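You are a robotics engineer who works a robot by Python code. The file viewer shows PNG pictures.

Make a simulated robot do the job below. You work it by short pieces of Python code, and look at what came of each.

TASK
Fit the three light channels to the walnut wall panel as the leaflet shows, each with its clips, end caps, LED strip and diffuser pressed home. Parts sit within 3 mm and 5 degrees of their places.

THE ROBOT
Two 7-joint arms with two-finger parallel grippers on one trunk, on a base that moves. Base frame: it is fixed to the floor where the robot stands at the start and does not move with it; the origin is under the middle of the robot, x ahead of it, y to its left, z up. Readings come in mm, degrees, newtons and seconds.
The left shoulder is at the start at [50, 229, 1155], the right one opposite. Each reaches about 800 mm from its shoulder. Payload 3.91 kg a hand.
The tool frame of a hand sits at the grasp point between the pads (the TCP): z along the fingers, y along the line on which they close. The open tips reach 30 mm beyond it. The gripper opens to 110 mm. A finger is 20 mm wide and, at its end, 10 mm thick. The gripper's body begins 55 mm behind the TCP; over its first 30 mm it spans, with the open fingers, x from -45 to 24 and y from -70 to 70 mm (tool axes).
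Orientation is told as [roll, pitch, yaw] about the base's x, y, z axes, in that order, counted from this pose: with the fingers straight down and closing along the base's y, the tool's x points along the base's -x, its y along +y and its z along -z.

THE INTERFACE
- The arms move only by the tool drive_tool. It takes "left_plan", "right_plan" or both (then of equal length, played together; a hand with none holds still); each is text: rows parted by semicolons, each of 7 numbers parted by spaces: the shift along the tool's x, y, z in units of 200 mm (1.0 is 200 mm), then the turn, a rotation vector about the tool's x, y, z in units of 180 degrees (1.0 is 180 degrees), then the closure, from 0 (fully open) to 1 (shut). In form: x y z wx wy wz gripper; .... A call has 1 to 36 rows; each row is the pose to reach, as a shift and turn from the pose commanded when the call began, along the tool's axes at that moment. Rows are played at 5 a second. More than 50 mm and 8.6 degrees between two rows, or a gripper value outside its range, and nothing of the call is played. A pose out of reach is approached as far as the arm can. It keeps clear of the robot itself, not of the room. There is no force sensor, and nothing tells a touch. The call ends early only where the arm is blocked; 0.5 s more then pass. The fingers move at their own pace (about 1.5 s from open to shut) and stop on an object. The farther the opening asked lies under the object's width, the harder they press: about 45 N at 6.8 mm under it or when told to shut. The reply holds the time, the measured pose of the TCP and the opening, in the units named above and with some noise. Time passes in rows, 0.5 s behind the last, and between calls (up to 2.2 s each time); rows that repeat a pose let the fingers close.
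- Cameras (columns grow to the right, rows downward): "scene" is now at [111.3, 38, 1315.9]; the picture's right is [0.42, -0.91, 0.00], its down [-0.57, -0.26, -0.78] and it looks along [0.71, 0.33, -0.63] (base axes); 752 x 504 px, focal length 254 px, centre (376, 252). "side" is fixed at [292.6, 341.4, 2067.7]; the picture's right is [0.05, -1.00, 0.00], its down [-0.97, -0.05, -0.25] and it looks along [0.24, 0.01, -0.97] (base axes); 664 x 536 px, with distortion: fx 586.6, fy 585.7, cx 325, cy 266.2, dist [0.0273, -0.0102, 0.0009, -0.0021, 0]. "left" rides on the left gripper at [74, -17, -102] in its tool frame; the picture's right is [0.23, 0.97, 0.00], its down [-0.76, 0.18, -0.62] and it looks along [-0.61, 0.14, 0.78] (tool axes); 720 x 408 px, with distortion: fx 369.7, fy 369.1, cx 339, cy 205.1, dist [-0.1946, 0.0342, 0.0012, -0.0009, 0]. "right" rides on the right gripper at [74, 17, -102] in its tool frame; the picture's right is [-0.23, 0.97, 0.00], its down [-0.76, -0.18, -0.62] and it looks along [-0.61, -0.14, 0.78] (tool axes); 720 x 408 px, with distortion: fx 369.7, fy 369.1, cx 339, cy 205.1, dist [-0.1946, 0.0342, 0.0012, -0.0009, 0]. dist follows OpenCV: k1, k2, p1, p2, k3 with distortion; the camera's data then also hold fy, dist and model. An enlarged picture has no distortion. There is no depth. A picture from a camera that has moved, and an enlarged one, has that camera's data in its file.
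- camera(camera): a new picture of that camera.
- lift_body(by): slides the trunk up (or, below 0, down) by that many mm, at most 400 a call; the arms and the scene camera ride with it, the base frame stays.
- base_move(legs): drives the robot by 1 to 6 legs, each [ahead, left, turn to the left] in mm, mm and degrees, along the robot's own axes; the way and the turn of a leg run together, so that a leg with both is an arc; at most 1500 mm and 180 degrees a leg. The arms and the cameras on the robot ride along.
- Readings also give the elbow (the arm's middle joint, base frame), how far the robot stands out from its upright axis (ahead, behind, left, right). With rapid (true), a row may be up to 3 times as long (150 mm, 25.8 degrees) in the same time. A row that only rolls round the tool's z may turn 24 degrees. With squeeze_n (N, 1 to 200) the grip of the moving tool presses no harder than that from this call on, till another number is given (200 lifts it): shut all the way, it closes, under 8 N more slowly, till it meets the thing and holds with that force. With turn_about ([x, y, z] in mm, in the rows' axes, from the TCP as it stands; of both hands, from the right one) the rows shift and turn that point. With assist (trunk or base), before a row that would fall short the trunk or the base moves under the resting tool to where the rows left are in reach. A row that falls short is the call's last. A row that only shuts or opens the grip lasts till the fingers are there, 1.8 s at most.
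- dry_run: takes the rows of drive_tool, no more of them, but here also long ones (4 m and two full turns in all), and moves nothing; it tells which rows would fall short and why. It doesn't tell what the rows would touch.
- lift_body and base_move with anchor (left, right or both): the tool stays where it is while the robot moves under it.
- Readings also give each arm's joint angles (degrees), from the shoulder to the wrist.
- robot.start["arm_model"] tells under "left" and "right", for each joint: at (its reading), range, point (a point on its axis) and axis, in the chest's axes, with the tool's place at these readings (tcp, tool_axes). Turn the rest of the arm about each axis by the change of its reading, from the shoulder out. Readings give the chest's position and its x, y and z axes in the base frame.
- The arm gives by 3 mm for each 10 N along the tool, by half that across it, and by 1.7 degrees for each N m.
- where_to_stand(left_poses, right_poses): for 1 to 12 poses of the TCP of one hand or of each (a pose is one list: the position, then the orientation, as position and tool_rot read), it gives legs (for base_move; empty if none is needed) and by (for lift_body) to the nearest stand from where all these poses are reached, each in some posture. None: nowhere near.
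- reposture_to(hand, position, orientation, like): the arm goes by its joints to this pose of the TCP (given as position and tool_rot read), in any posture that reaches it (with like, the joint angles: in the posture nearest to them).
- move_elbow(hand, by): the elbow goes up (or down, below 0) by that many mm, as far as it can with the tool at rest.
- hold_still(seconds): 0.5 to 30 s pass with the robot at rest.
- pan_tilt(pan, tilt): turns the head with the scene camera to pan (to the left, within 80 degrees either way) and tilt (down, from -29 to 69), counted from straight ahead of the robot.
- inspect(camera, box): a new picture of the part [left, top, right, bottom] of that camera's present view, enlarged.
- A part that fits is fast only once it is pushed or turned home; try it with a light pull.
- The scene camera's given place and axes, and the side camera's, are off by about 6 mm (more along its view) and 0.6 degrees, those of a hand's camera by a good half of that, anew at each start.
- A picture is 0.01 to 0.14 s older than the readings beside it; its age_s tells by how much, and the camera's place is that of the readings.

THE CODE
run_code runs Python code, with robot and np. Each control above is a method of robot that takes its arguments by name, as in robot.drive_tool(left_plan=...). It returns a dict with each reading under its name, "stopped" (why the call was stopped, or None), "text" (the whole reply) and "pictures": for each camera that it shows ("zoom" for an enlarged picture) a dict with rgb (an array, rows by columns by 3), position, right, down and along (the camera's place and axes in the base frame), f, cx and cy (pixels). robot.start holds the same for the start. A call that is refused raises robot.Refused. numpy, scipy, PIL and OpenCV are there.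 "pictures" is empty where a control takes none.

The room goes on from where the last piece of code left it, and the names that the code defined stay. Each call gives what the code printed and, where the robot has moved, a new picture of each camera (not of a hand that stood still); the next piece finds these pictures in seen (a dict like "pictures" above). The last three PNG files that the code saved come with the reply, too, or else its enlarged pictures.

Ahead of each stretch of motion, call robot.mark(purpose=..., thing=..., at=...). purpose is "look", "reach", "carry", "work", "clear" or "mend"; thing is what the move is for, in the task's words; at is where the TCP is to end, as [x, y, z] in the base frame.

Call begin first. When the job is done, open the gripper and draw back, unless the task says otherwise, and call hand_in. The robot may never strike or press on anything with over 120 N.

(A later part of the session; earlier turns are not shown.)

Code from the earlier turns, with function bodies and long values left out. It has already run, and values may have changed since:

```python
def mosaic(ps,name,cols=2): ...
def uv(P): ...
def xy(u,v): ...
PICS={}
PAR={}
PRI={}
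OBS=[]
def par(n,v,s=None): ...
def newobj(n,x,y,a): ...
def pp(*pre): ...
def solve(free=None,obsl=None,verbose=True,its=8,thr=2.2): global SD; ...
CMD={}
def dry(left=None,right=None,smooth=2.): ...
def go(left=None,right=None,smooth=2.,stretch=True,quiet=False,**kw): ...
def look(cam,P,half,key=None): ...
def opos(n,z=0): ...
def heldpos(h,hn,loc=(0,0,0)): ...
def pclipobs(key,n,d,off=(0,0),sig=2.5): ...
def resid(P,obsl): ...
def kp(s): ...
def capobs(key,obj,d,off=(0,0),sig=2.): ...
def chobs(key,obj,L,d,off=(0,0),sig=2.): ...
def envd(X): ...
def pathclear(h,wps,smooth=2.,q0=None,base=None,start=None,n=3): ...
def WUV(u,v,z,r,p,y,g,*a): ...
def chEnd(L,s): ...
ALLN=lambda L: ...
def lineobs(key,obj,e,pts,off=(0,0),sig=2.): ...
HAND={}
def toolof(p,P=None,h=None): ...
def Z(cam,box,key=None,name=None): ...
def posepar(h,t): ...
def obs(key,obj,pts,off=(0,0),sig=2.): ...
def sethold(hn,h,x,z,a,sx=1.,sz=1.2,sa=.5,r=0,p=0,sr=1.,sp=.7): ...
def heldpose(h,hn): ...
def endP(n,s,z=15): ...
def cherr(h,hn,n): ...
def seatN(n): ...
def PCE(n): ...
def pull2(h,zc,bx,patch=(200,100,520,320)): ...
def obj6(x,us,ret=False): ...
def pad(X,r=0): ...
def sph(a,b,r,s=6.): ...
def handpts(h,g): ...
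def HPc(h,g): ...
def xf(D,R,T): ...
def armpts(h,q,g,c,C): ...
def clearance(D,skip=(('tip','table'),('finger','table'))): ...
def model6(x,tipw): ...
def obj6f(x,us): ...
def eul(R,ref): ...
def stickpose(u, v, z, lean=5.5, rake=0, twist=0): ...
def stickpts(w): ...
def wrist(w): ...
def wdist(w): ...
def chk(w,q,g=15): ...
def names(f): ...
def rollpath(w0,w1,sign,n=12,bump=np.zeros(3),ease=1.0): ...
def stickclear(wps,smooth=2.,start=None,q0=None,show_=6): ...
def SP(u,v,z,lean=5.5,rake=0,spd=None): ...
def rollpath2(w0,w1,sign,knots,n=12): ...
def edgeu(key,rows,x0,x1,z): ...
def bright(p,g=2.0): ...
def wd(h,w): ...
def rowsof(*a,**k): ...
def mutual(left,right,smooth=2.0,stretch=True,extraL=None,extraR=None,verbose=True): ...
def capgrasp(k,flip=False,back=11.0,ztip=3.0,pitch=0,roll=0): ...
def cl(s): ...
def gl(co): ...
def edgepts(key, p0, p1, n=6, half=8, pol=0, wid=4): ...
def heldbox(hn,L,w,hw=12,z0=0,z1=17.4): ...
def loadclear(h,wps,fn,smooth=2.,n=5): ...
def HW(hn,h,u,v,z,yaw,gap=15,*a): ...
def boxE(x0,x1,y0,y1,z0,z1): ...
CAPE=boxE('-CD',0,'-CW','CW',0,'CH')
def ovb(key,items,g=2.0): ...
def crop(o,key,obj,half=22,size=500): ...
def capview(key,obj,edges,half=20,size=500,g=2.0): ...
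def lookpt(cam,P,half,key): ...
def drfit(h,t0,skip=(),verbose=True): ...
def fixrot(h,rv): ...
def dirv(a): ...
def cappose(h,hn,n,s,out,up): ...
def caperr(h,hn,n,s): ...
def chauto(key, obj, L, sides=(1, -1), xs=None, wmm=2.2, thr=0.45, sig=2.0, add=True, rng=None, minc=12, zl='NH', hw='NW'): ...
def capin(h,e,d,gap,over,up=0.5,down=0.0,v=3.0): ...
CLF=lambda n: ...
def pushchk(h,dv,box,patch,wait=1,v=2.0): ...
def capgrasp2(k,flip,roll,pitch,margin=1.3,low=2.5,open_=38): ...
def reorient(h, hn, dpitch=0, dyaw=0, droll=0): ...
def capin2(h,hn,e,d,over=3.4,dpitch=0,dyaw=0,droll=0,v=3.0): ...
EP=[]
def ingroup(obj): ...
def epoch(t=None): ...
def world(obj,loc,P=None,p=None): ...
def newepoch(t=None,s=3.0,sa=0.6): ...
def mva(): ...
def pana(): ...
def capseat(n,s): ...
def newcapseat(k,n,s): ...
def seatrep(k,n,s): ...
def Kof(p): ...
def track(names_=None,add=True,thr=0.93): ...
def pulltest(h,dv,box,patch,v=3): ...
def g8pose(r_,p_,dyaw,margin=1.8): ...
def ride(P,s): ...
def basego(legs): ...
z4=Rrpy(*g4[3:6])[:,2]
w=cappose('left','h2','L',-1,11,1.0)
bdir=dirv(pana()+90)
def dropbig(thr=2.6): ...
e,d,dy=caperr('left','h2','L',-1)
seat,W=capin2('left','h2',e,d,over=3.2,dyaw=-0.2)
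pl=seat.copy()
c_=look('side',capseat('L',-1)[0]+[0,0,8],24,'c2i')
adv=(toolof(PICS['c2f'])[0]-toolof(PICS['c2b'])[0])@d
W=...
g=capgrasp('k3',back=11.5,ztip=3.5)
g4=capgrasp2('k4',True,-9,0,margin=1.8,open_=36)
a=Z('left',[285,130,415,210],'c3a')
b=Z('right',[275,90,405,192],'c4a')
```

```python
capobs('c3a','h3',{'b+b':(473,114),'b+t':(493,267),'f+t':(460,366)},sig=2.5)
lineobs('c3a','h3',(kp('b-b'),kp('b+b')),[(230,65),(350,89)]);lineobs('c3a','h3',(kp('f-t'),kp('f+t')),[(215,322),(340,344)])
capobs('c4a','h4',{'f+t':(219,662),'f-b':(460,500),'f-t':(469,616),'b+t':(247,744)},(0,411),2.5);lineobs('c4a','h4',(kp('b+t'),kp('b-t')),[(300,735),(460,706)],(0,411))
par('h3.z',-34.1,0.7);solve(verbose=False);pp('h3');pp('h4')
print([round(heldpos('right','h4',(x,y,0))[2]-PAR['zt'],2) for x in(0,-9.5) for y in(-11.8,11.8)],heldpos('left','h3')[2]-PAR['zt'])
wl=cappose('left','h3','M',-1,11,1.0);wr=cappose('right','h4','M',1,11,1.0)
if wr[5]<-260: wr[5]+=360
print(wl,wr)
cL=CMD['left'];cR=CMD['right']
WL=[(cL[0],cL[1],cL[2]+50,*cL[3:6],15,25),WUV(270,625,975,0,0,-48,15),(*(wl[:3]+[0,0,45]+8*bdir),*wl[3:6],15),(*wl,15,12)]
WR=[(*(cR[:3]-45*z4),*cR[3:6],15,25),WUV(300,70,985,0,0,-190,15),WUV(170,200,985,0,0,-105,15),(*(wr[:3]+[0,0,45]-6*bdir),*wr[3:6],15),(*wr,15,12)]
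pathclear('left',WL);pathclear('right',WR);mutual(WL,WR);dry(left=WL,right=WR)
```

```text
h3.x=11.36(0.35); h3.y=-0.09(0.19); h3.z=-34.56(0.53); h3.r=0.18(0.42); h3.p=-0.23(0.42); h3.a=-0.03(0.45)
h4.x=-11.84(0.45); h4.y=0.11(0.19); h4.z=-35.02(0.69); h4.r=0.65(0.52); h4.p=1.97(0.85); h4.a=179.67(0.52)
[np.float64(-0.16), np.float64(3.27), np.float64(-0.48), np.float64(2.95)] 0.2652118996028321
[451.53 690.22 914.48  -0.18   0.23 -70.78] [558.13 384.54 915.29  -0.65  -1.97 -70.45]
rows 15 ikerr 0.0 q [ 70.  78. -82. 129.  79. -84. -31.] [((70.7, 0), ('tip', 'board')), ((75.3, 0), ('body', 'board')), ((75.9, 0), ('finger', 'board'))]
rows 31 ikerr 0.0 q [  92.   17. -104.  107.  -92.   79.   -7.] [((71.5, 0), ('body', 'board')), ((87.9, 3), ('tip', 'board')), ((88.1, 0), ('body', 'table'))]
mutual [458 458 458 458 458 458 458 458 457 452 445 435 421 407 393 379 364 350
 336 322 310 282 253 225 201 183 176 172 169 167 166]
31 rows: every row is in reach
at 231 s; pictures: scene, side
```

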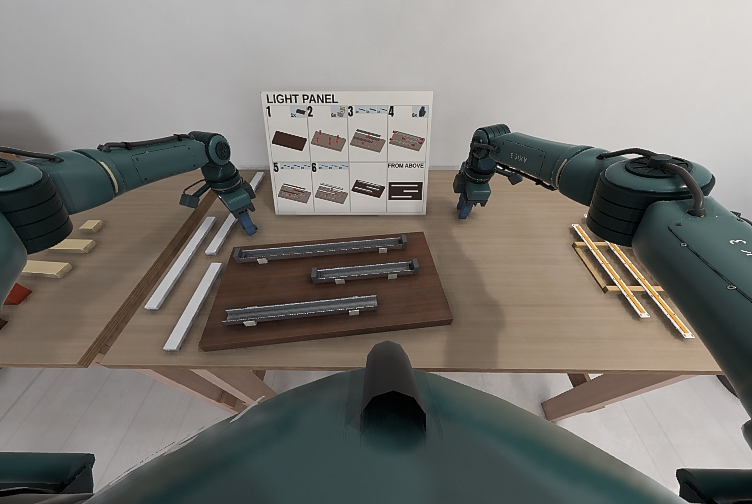

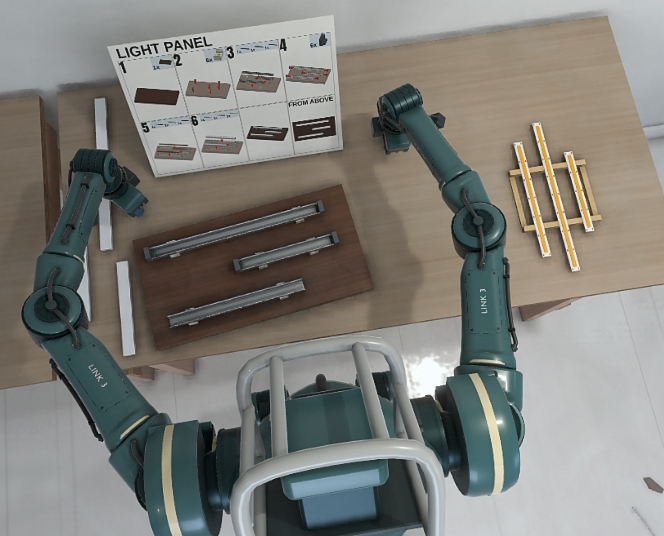

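```python
robot.mark(purpose='carry',thing='end caps 5 and 6',at=[float(x) for x in wl[:3]])
r=go(left=WL,right=WR)
a=Z('left',[270,140,450,262],'c3b');b=Z('right',[265,70,395,172],'c4b');c_=look('scene',capseat('M',-1)[0]+6*bdir+[0,0,8],24,'c3c');d_=look('scene',capseat('M',1)[0]-6*bdir+[0,0,8],24,'c4c');e_=look('side',capseat('M',-1)[0]+6*bdir+[0,0,8],24,'c3d');f_=Z('right',[400,0,720,230],'c4d')
mosaic([bright(a,1.4),bright(b,1.6),bright(c_,1.6),bright(d_,1.6),bright(e_,1.4),f_],'a.png',2);caperr('left','h3','M',-1);caperr('right','h4','M',1)
```

```text
t237.9 left cmd [451.53 690.22 914.48  -0.18   0.23 -70.78] gap 23.0 | meas-cmd [-2.13  0.58  3.02] [-0.42  0.17  0.18] cam-cmd [-0.51  1.35  1.93] [-0.3   0.2   0.32] q [106, 76, -120, 129, 83, -76, -30]
t237.9 right cmd [558.13 384.54 915.29  -0.65  -1.97 -70.45] gap 23.1 | meas-cmd [-2.83 -1.34  0.81] [-0.15 -0.03 -0.05] cam-cmd [-4.29 -0.4  -1.64] [ 0.02 -0.04 -0.24] q [92, 17, -104, 108, -91, 78, -7]
gap 12.35 lateral -2.03 up 3.98 yaw 0.18 nose-up -0.17 roll -0.42
gap 11.35 lateral 3.19 up 1.81 yaw -0.06 nose-up -0.03 roll 0.15
at 238 s; pictures: scene, right, left, side, a.png
```

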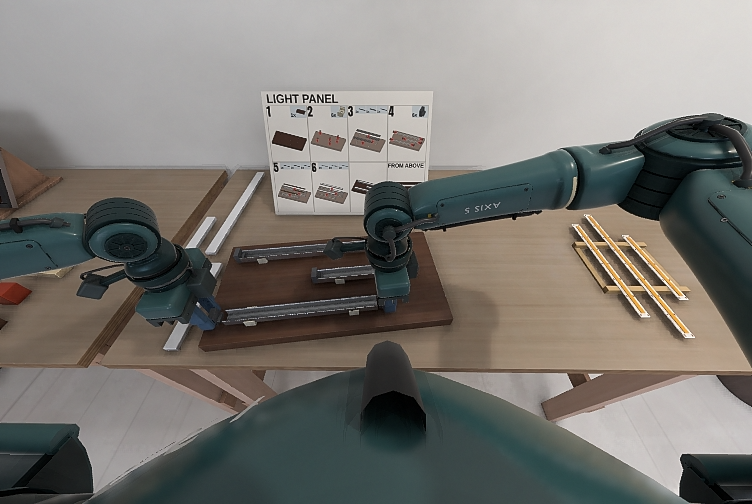

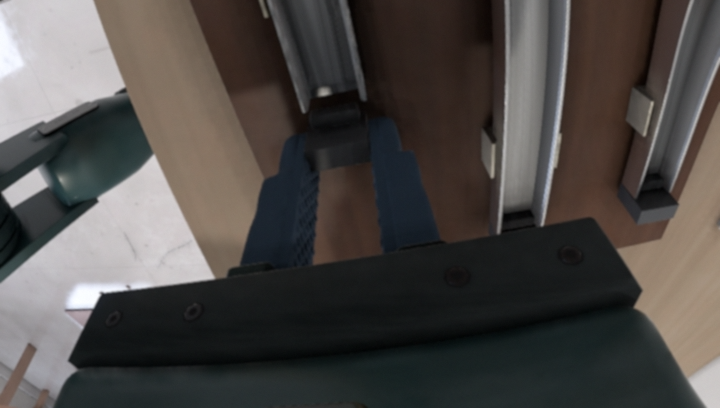

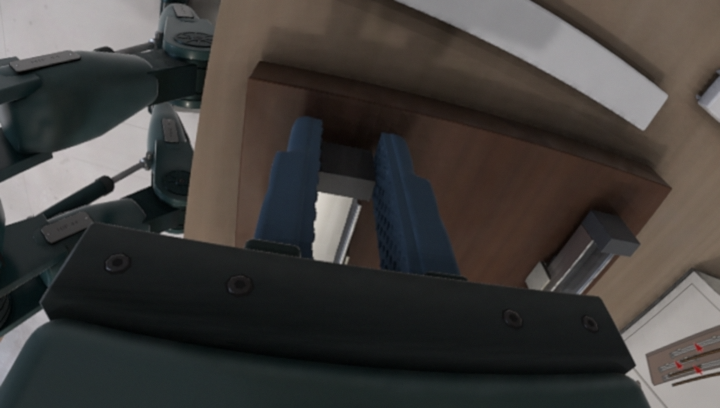

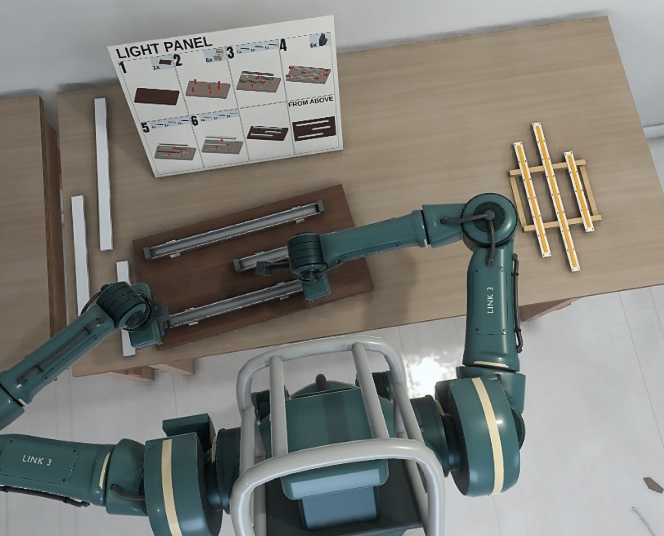

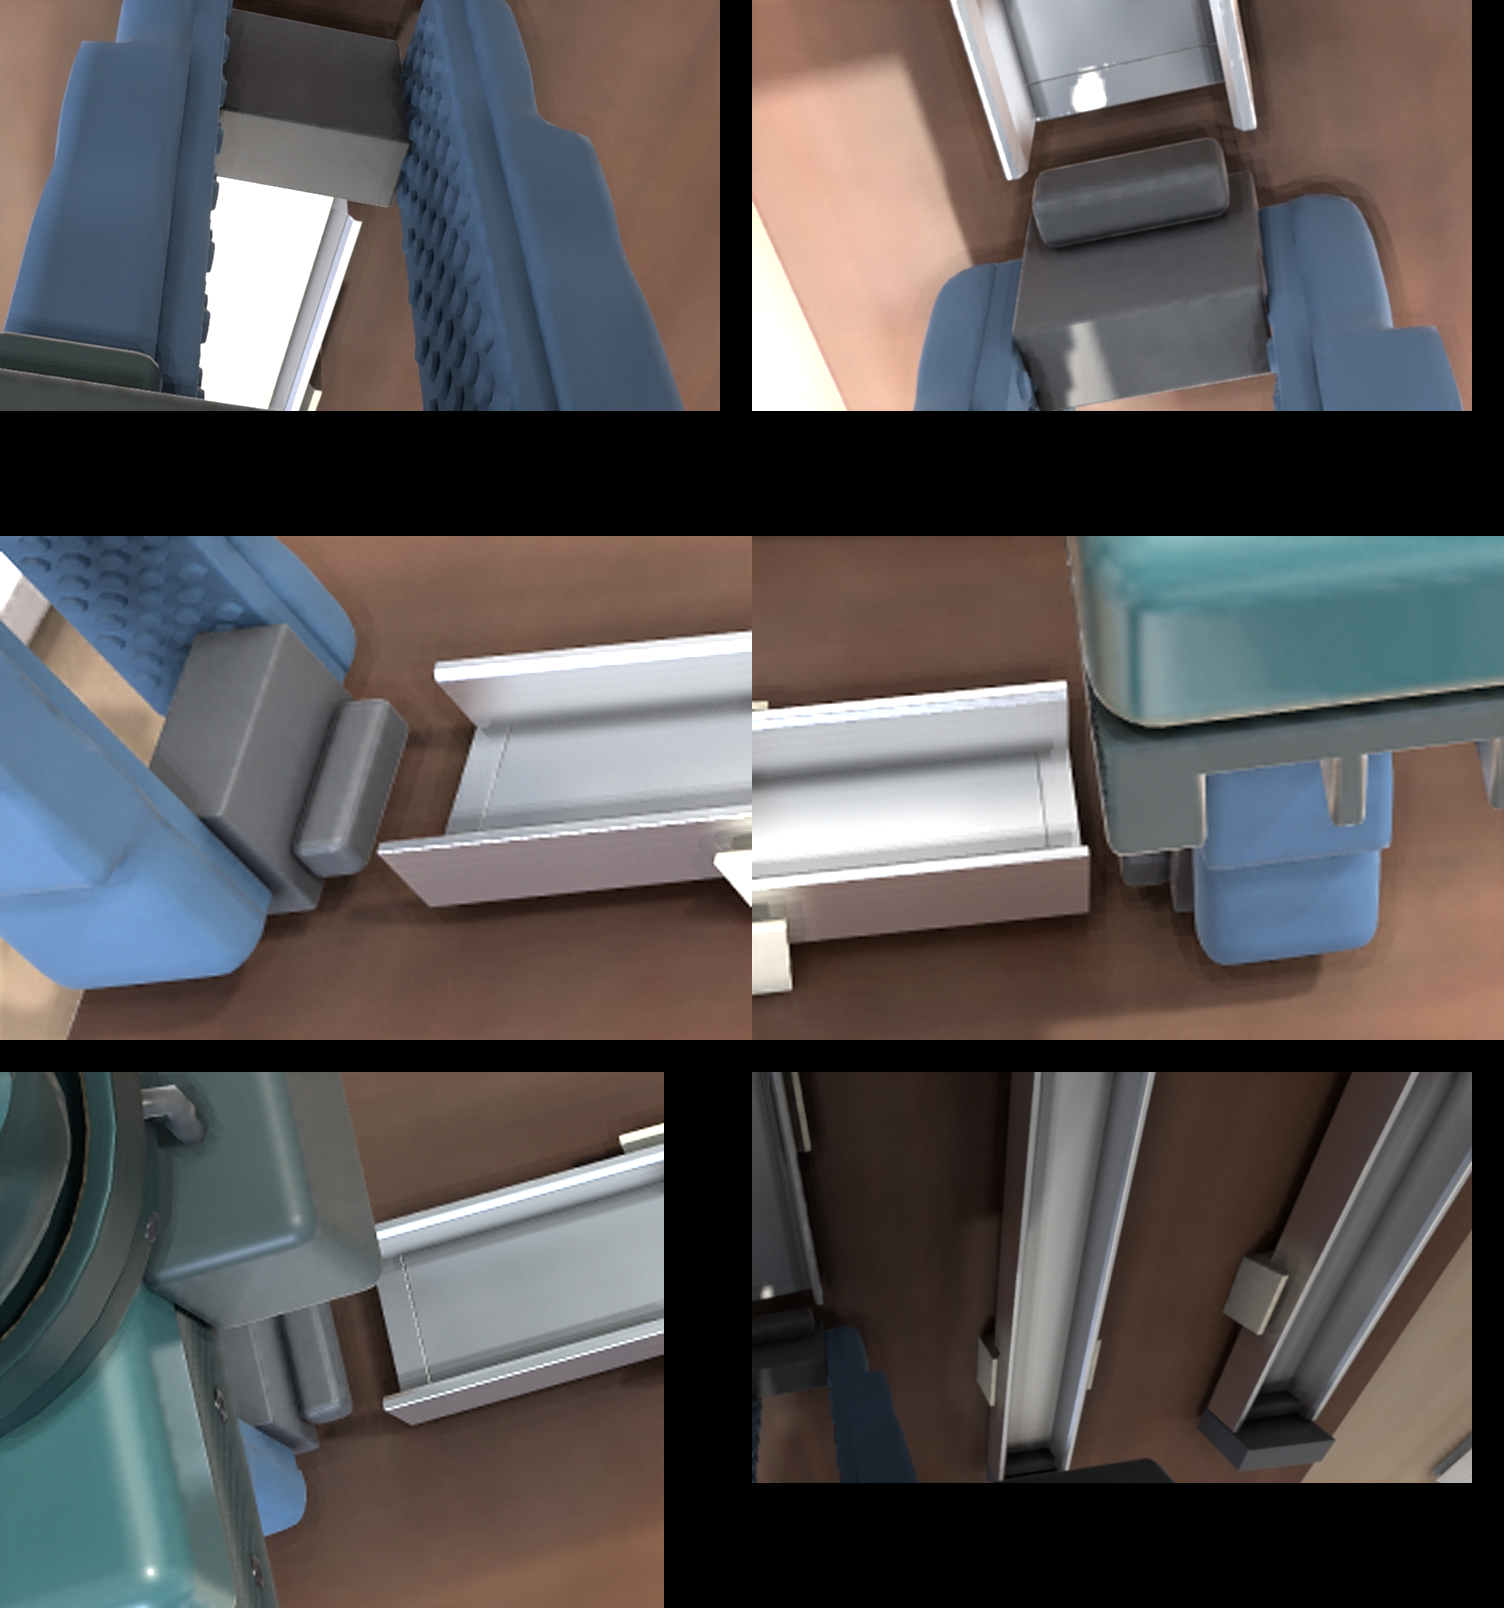

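```python
chobs('c3b','fM','LM',{'-+t':(361,223)});pclipobs('c3b','M1',{'t++':(322,392)});capobs('c3b','h3',{'f+t':(388,207),'b+b':(398,41),'b+t':(409,143)});chauto('c3b','fM','LM',sides=(1,),xs=np.arange(-137,-110,4.),wmm=3)
chobs('c4b','fM','LM',{'+-t':(1006,181),'++t':(1256,128)},(752,0));capobs('c4b','h4',{'f+t':(1013,333),'f-b':(1252,171),'f-t':(1263,287)},(752,0),2.5)
capobs('c3c','h3',{'f+t':(285,624),'f-t':(220,816),'f-b':(313,910)},(0,536),2.5);chobs('c3c','fM','LM',{'-+t':(436,663),'--t':(379,852),'--b':(430,906)},(0,536),2.5)
capobs('c4c','h4',{'f+b':(1175,912)},(752,536),3);chobs('c4c','fM','LM',{'++t':(1066,681),'+-t':(1089,855),'+-b':(1089,911)},(752,536),2.5);pclipobs('c4c','M2',{'t--':(786,927),'b--':(792,989)},(752,536),3)
capobs('c3d','h3',{'f-t':(272,1423),'f-b':(319,1447)},(0,1072),2.5);chobs('c3d','fM','LM',{'--t':(385,1409),'--b':(408,1425)},(0,1072),2.5)
solve(verbose=False)
chauto('c4d','fS','LS',wmm=3,rng=lambda x,y:y<250);chauto('c4d','fL','LL',wmm=3,rng=lambda x,y:y<330)
solve(thr=2.6);pp('h3');pp('h4');eL_,dL_,dyL=caperr('left','h3','M',-1);eR_,dR_,dyR=caperr('right','h4','M',1)
```

```text
c3b fM 1 n 7 / 7 dev mm [1.56 1.56 1.54 1.52]
c4d fS 1 n 10 / 10 dev mm [0.09 0.1  0.17 0.19]
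c4d fS -1 n 9 / 9 dev mm [-0.28 -0.21 -0.27 -0.42]
c4d fL 1 n 11 / 11 dev mm [0.37 0.41 0.5  0.43]
c4d fL -1 n 14 / 14 dev mm [-0.49 -0.63 -0.71 -0.62]
rms 0.47 it 4
  big c5b fL ((np.float64(-180.04909181344317), np.float64(-11.953980882776234), np.float64(17.41438473494917)), (np.float64(180.04909181344317), np.float64(-11.953980882776234), np.float64(17.41438473494917))) [5.79 0.  ]
h3.x=11.55(0.31); h3.y=-0.07(0.16); h3.z=-34.86(0.46); h3.r=0.29(0.32); h3.p=-0.06(0.34); h3.a=0.02(0.36)
h4.x=-12.04(0.31); h4.y=0.19(0.16); h4.z=-34.89(0.50); h4.r=0.78(0.44); h4.p=2.51(0.63); h4.a=179.54(0.44)
gap 11.78 lateral -0.26 up 2.48 yaw 0.24 nose-up -0.34 roll -0.30
gap 10.30 lateral 1.69 up 1.03 yaw -0.20 nose-up 0.51 roll -0.01
at 238 s; pictures: none, as the robot has not moved
```

```python
seatL,WL=capin2('left','h3',eL_,dL_,over=3.2,dyaw=-0.2,dpitch=-0.3);seatR,WR=capin2('right','h4',eR_,dR_,over=3.2,dyaw=0.2,dpitch=-0.4)
pL=seatL.copy();pL[:3]-=1.2*dL_;pR=seatR.copy();pR[:3]-=1.2*dR_
wl0=CMD['left'].copy();wr0=CMD['right'].copy()
robot.mark(purpose='work',thing='end caps 5 and 6 (push into the middle channel, light pull)',at=[float(x) for x in seatL[:3]])
r=go(left=WL+[(*pL,3),('wait',1)],right=WR+[(*pR,3),('wait',1)],smooth=0.5)
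newepoch();track(['S1','L1'])
a=Z('left',[270,140,450,262],'c3e');b=Z('right',[265,70,395,172],'c4e');c_=look('scene',capseat('M',-1)[0]+[0,0,8],24,'c3f');d_=look('scene',capseat('M',1)[0]+[0,0,8],24,'c4f');e_=look('side',capseat('M',-1)[0]+[0,0,8],24,'c3g');f_=Z('right',[400,0,720,230],'c4g')
mosaic([bright(a,1.4),bright(b,1.6),bright(c_,1.6),bright(d_,1.6),bright(e_,1.4),f_],'a.png',2)
```

```text
t240.2 left cmd [455.11 680.85 912.25  -0.18  -0.07 -70.98] gap 23.0 | meas-cmd [0.09 0.15 1.25] [-0.32  0.17  0.28] cam-cmd [0.08 0.33 2.07] [-0.31  0.11  0.48] q [104, 74, -120, 129, 83, -76, -28]
t240.2 right cmd [556.81 393.58 914.64  -0.65  -2.37 -70.25] gap 23.1 | meas-cmd [-2.21  1.92 -1.14] [-0.05 -0.03  0.25] cam-cmd [-3.49  2.37 -1.47] [-0.17  0.02  0.01] q [92, 15, -104, 106, -91, 79, -7]
{'S1': [-231.25, 33.08, 0.7], 'L1': [-5.44, 2.1, 0.99]}
at 240 s; pictures: scene, right, left, side, a.png
```

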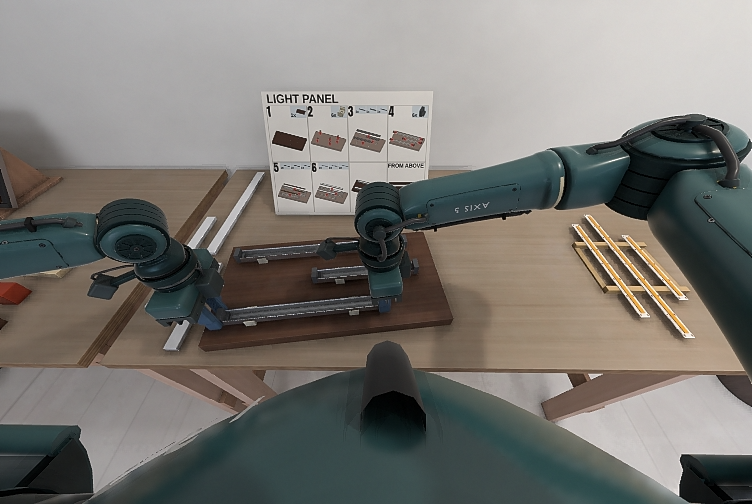

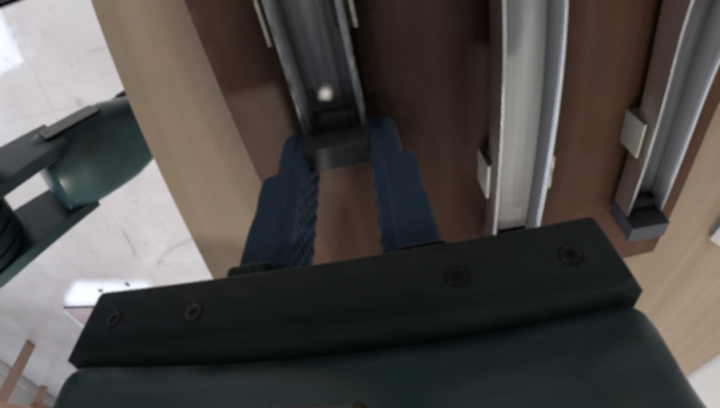

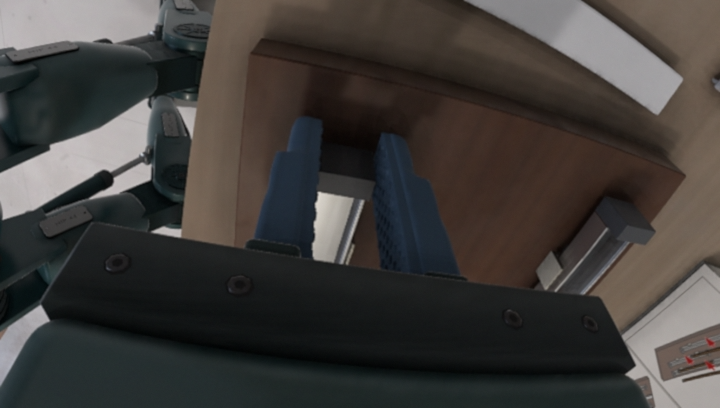

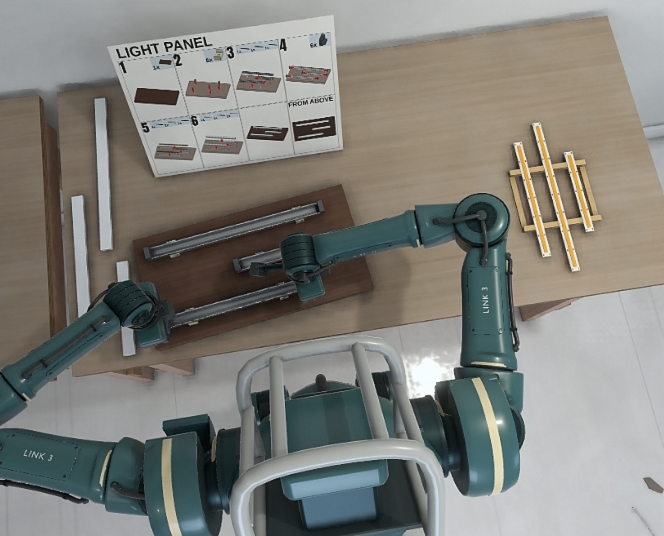

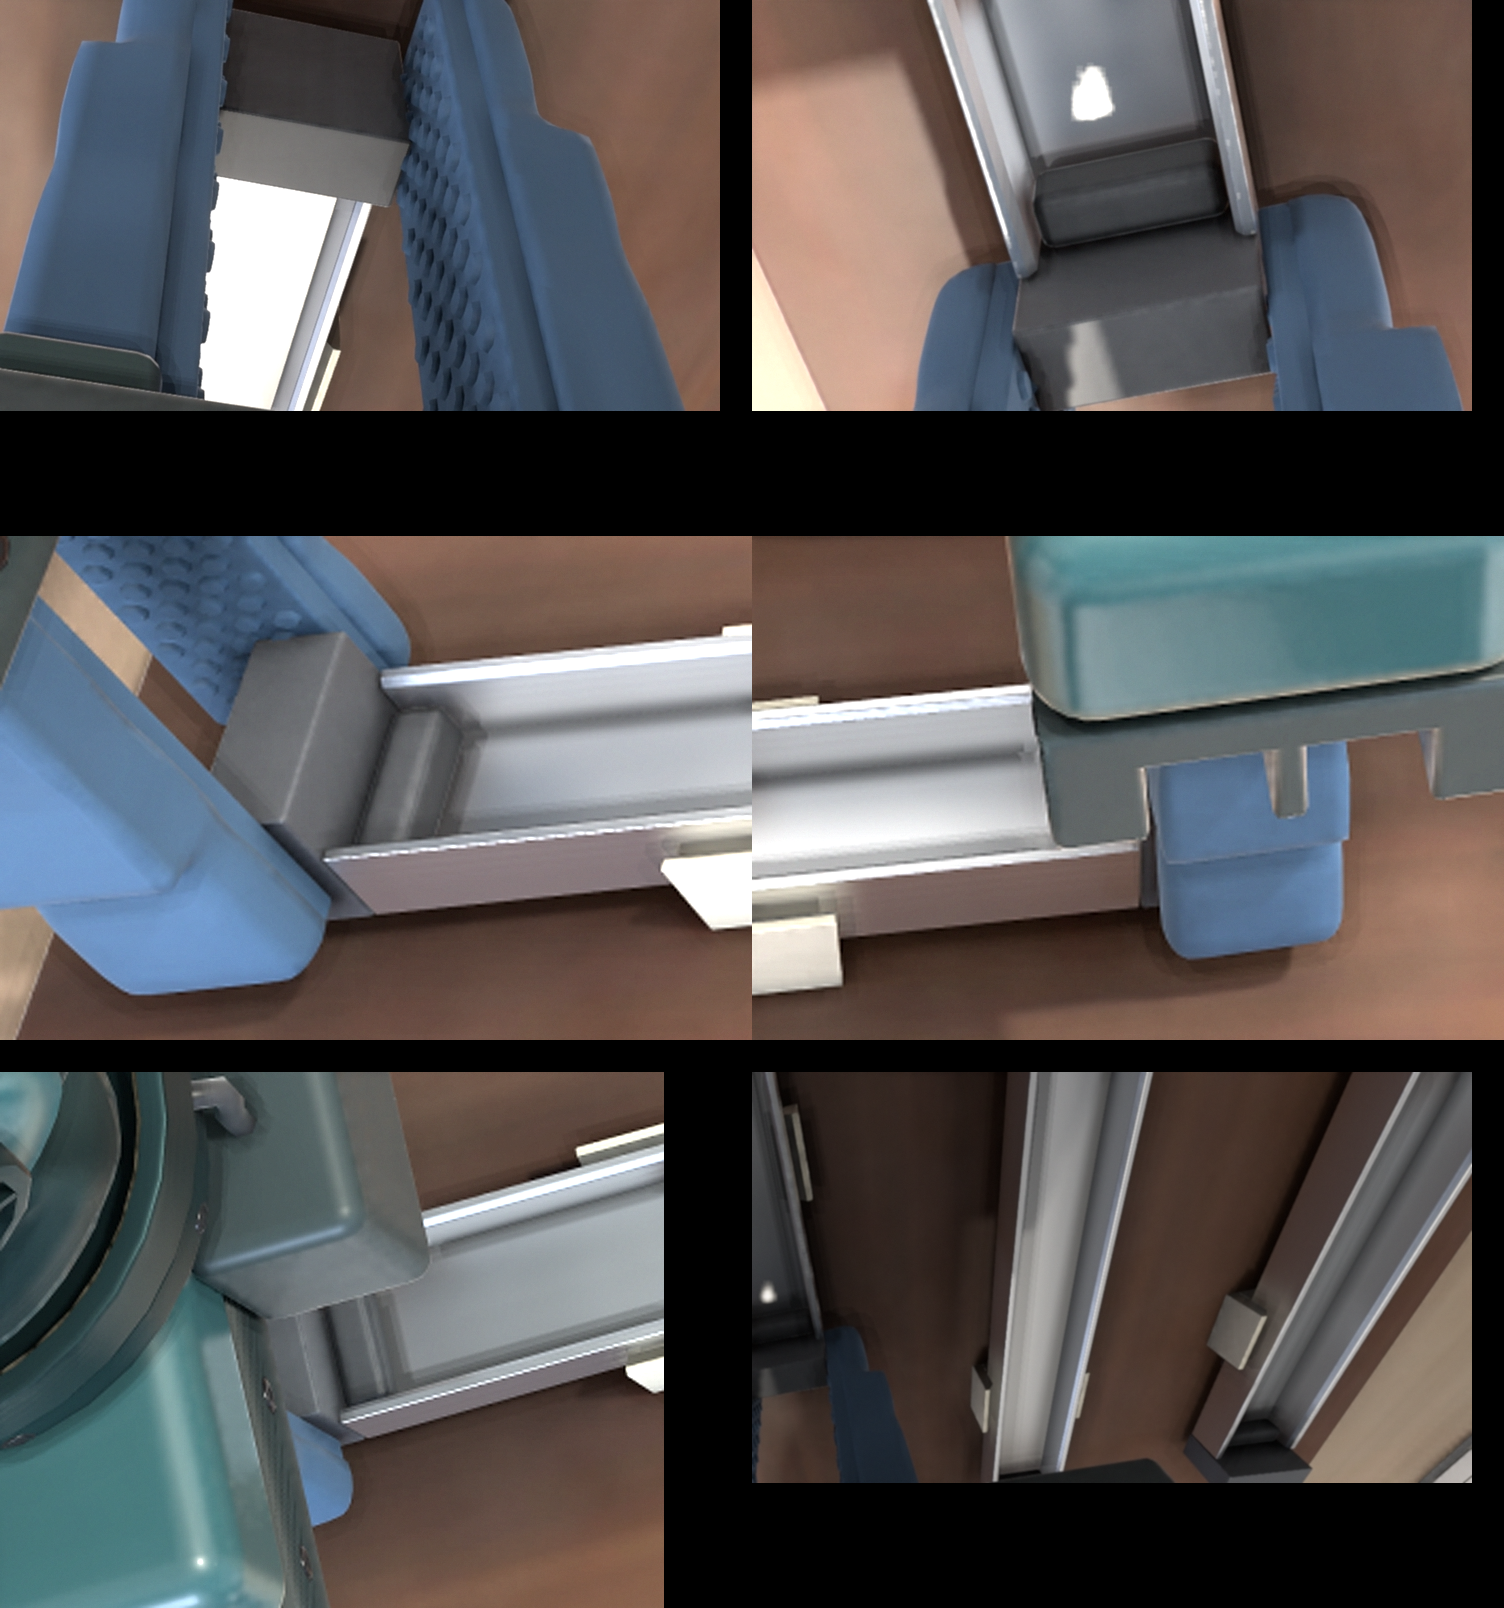

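```python
k=EP.pop()[1]
for a_ in 'xya': PAR.pop(k+'.'+a_);PRI.pop(k+'.'+a_)
pclipobs('c3e','M1',{'t++':(340,350)});capobs('c3e','h3',{'f+t':(388,207)})
chobs('c4e','fM','LM',{'+-t':(1017,279),'++t':(1256,232)},(752,0))
capobs('c3f','h3',{'f+t':(344,633),'f-t':(280,825),'f-b':(369,916)},(0,536),2.5);chobs('c3f','fM','LM',{'-+t':(382,672),'--t':(324,861),'--b':(375,915)},(0,536),2.5)
capobs('c4f','h4',{'f+b':(1144,907)},(752,536),3);chobs('c4f','fM','LM',{'+-b':(1139,907)},(752,536),2.5);pclipobs('c4f','M2',{'t--':(836,922),'b--':(842,985)},(752,536),3)
chauto('c4g','fS','LS',wmm=3,rng=lambda x,y:y<280);chauto('c4g','fL','LL',wmm=3,rng=lambda x,y:y<340)
solve(verbose=False);caperr('left','h3','M',-1);caperr('right','h4','M',1)
print('L advance',(toolof(PICS['c3e'])[0]-toolof(PICS['c3b'])[0])@dL_,'cmd',(CMD['left'][:3]-wl0[:3])@dL_,'| R',(toolof(PICS['c4e'])[0]-toolof(PICS['c4b'])[0])@dR_,'cmd',(CMD['right'][:3]-wr0[:3])@dR_)
a=Z('scene',[560,205,650,265],'st1');b=Z('scene',[615,280,705,340],'st2');c_=Z('side',[505,115,595,188],'st3');d_=Z('side',[520,205,610,278],'st4')
mosaic([a,b,c_,d_],'a.png',2)
```

```text
c4g fS 1 n 11 / 11 dev mm [ 0.06 -0.03 -0.   -0.01]
c4g fS -1 n 10 / 10 dev mm [-0.21 -0.12 -0.21 -0.22]
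c4g fL 1 n 11 / 11 dev mm [-0.01 -0.    0.03  0.1 ]
c4g fL -1 n 14 / 14 dev mm [-0.26 -0.23 -0.38 -0.43]
gap 0.60 lateral -0.14 up -0.01 yaw -0.06 nose-up -0.07 roll -0.24
gap 0.65 lateral -0.09 up -0.44 yaw 0.28 nose-up 0.12 roll -0.03
L advance 10.98730506516567 cmd 10.017954220129416 | R 9.88138861595583 cmd 8.970855567744273
at 240 s; pictures: a.png
```

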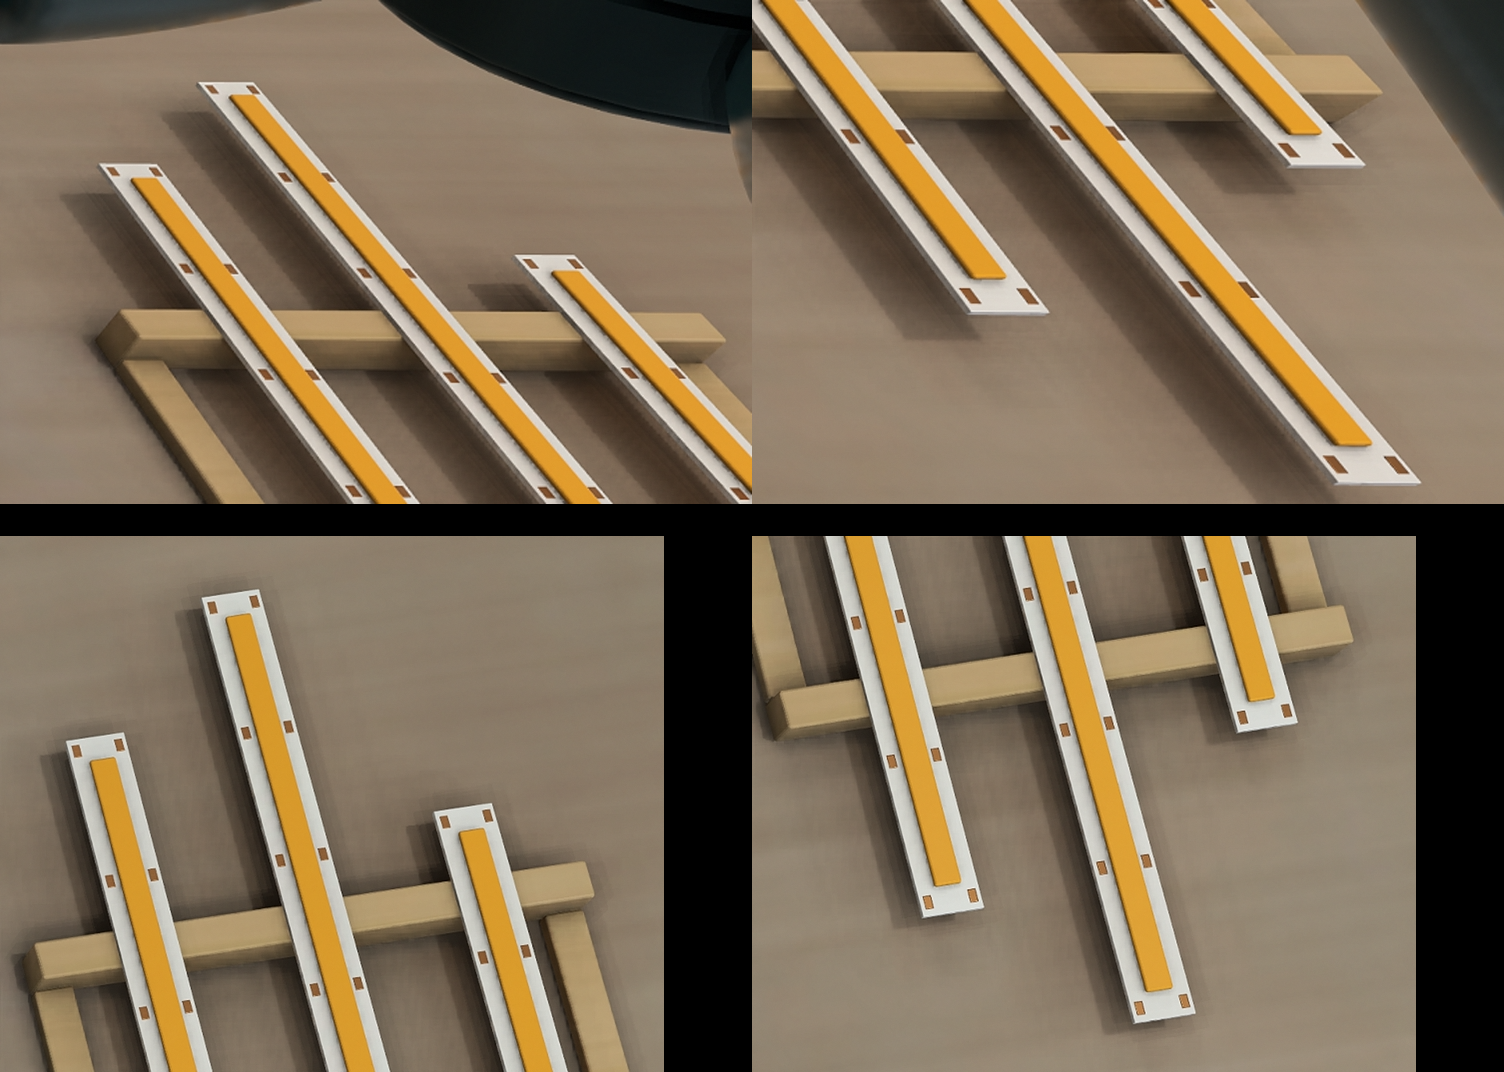

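```python
par('TW',8.5,2);par('TT',1.3,0.5)
for n,P_,L_ in(('M',xy(231,-248),133),('L',xy(230,-300),173),('S',xy(231,-352),93)):
    newobj('t'+n,*P_,12);par('t'+n+'.z',20,10);par('TL'+n,L_,5)
def tp_(n,s): return (s[0].strip('+')+'TL'+n,s[1].strip('+')+'TW',0)
def stobs(key,obj,n,d,off=(0,0),sig=1.5): obs(key,obj,[(tp_(n,k),v) for k,v in d.items()],off,sig)
stobs('st1','tM','M',{'++':(99,163),'+-':(157,164)});stobs('st1','tL','L',{'++':(196,82),'+-':(253,83)});stobs('st1','tS','S',{'++':(515,254),'+-':(578,254)})
stobs('st2','tM','M',{'-+':(968,312),'--':(1048,312)},(752,0));stobs('st2','tL','L',{'-+':(1335,482),'--':(1419,482)},(752,0));stobs('st2','tS','S',{'-+':(1286,165),'--':(1364,165)},(752,0))
stobs('st3','tM','M',{'++':(66,741),'+-':(124,733)},(0,536));stobs('st3','tL','L',{'++':(202,597),'+-':(259,589)},(0,536));stobs('st3','tS','S',{'++':(434,811),'+-':(492,803)},(0,536))
stobs('st4','tM','M',{'-+':(924,917),'--':(984,907)},(752,536));stobs('st4','tL','L',{'-+':(1136,1022),'--':(1195,1013)},(752,536));stobs('st4','tS','S',{'-+':(1238,732),'--':(1297,723)},(752,536))
solve(thr=3)
for n in 'SML': pp('t'+n);print(uv(opos('t'+n,0)))
pp('T')
a=Z('side',[148,130,200,172],'lf5');b=Z('side',[194,125,246,167],'lf6');c_=Z('scene',[672,322,702,342],'st5');d_=Z('scene',[628,304,658,324],'st6')
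mosaic([a,b,c_,d_],'a.png',2)
```

```text
rms 0.46 it 4
tS.x=796.17(1.00); tS.y=-179.34(1.06); tS.a=11.83(0.12); tS.z=15.14(1.94)
[ 229.35 -340.99]
tM.x=774.56(0.88); tM.y=-77.68(0.81); tM.a=12.06(0.09); tM.z=14.62(1.75)
[ 229.36 -237.08]
tL.x=785.74(0.94); tL.y=-128.79(0.93); tL.a=12.11(0.08); tL.z=14.37(1.85)
[ 229.66 -289.39]
TW=9.07(0.09); TT=1.30(0.00); TLM=132.87(0.29); TLL=173.01(0.36); TLS=92.90(0.25)
at 240 s; pictures: a.png
```

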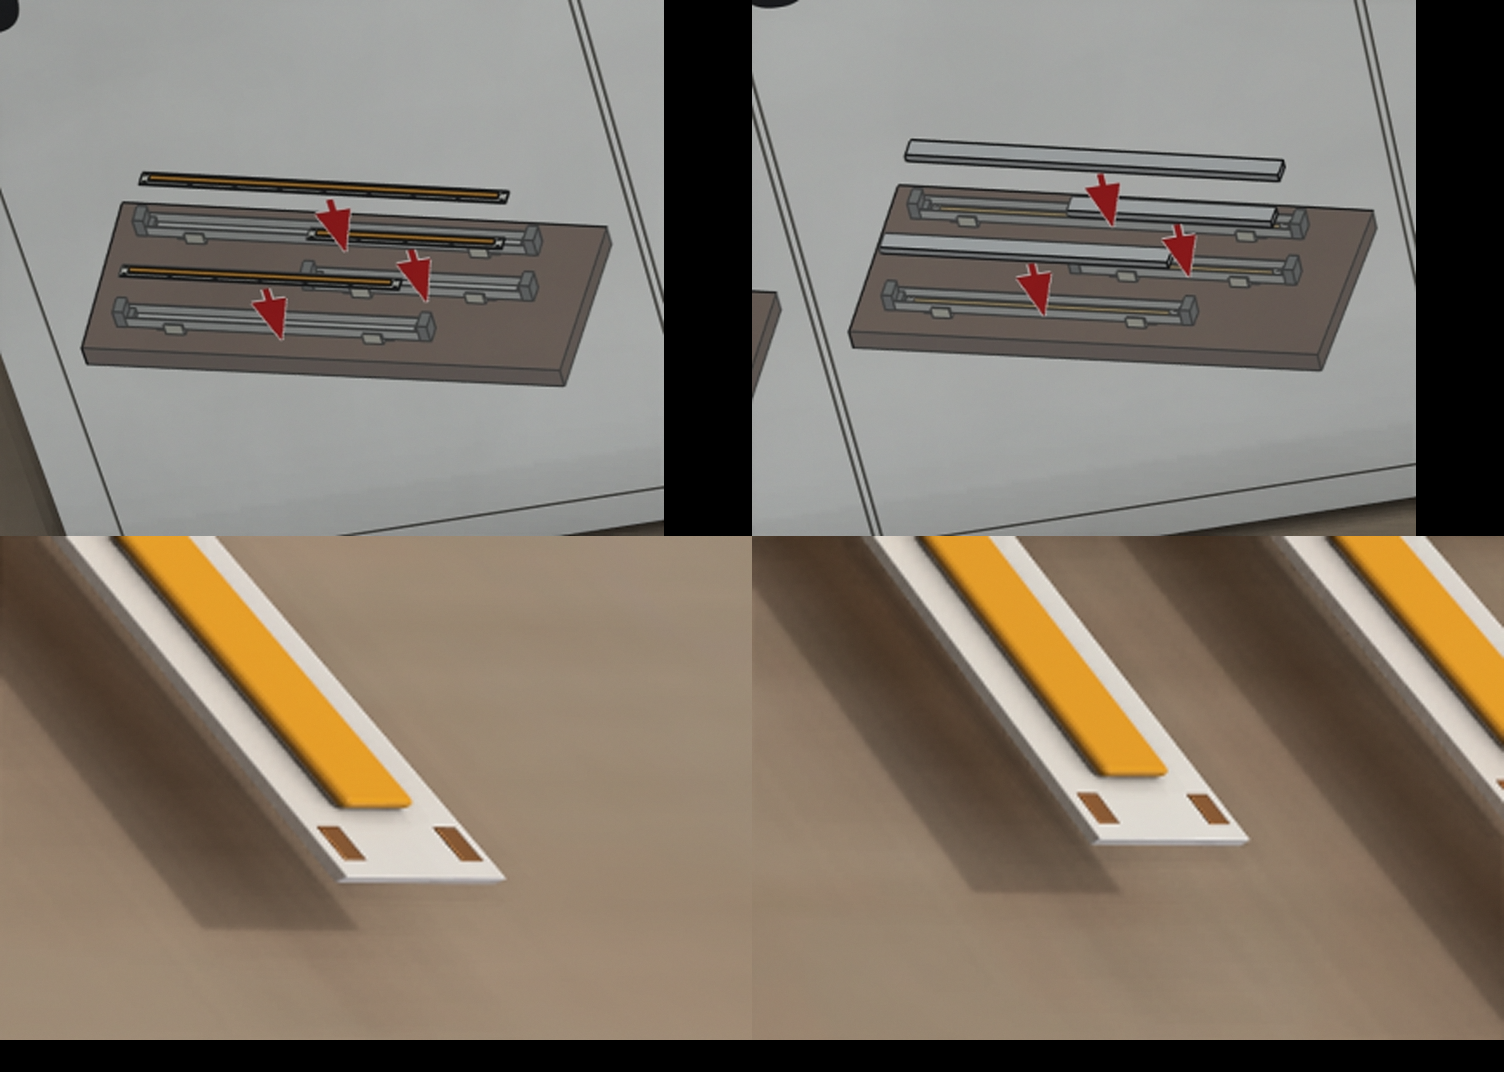

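```python
a=Z('side',[85,90,125,122],'dL1');b=Z('side',[90,228,130,260],'dL0');c_=Z('side',[60,186,100,218],'dM1');d_=Z('side',[105,252,145,284],'dS1');e_=Z('scene',[238,163,278,190],'sdL1');f_=Z('scene',[188,208,228,235],'sdM1')
mosaic([a,b,c_,d_,e_,f_],'a.png',2)
```

```text
at 240 s; pictures: a.png
```

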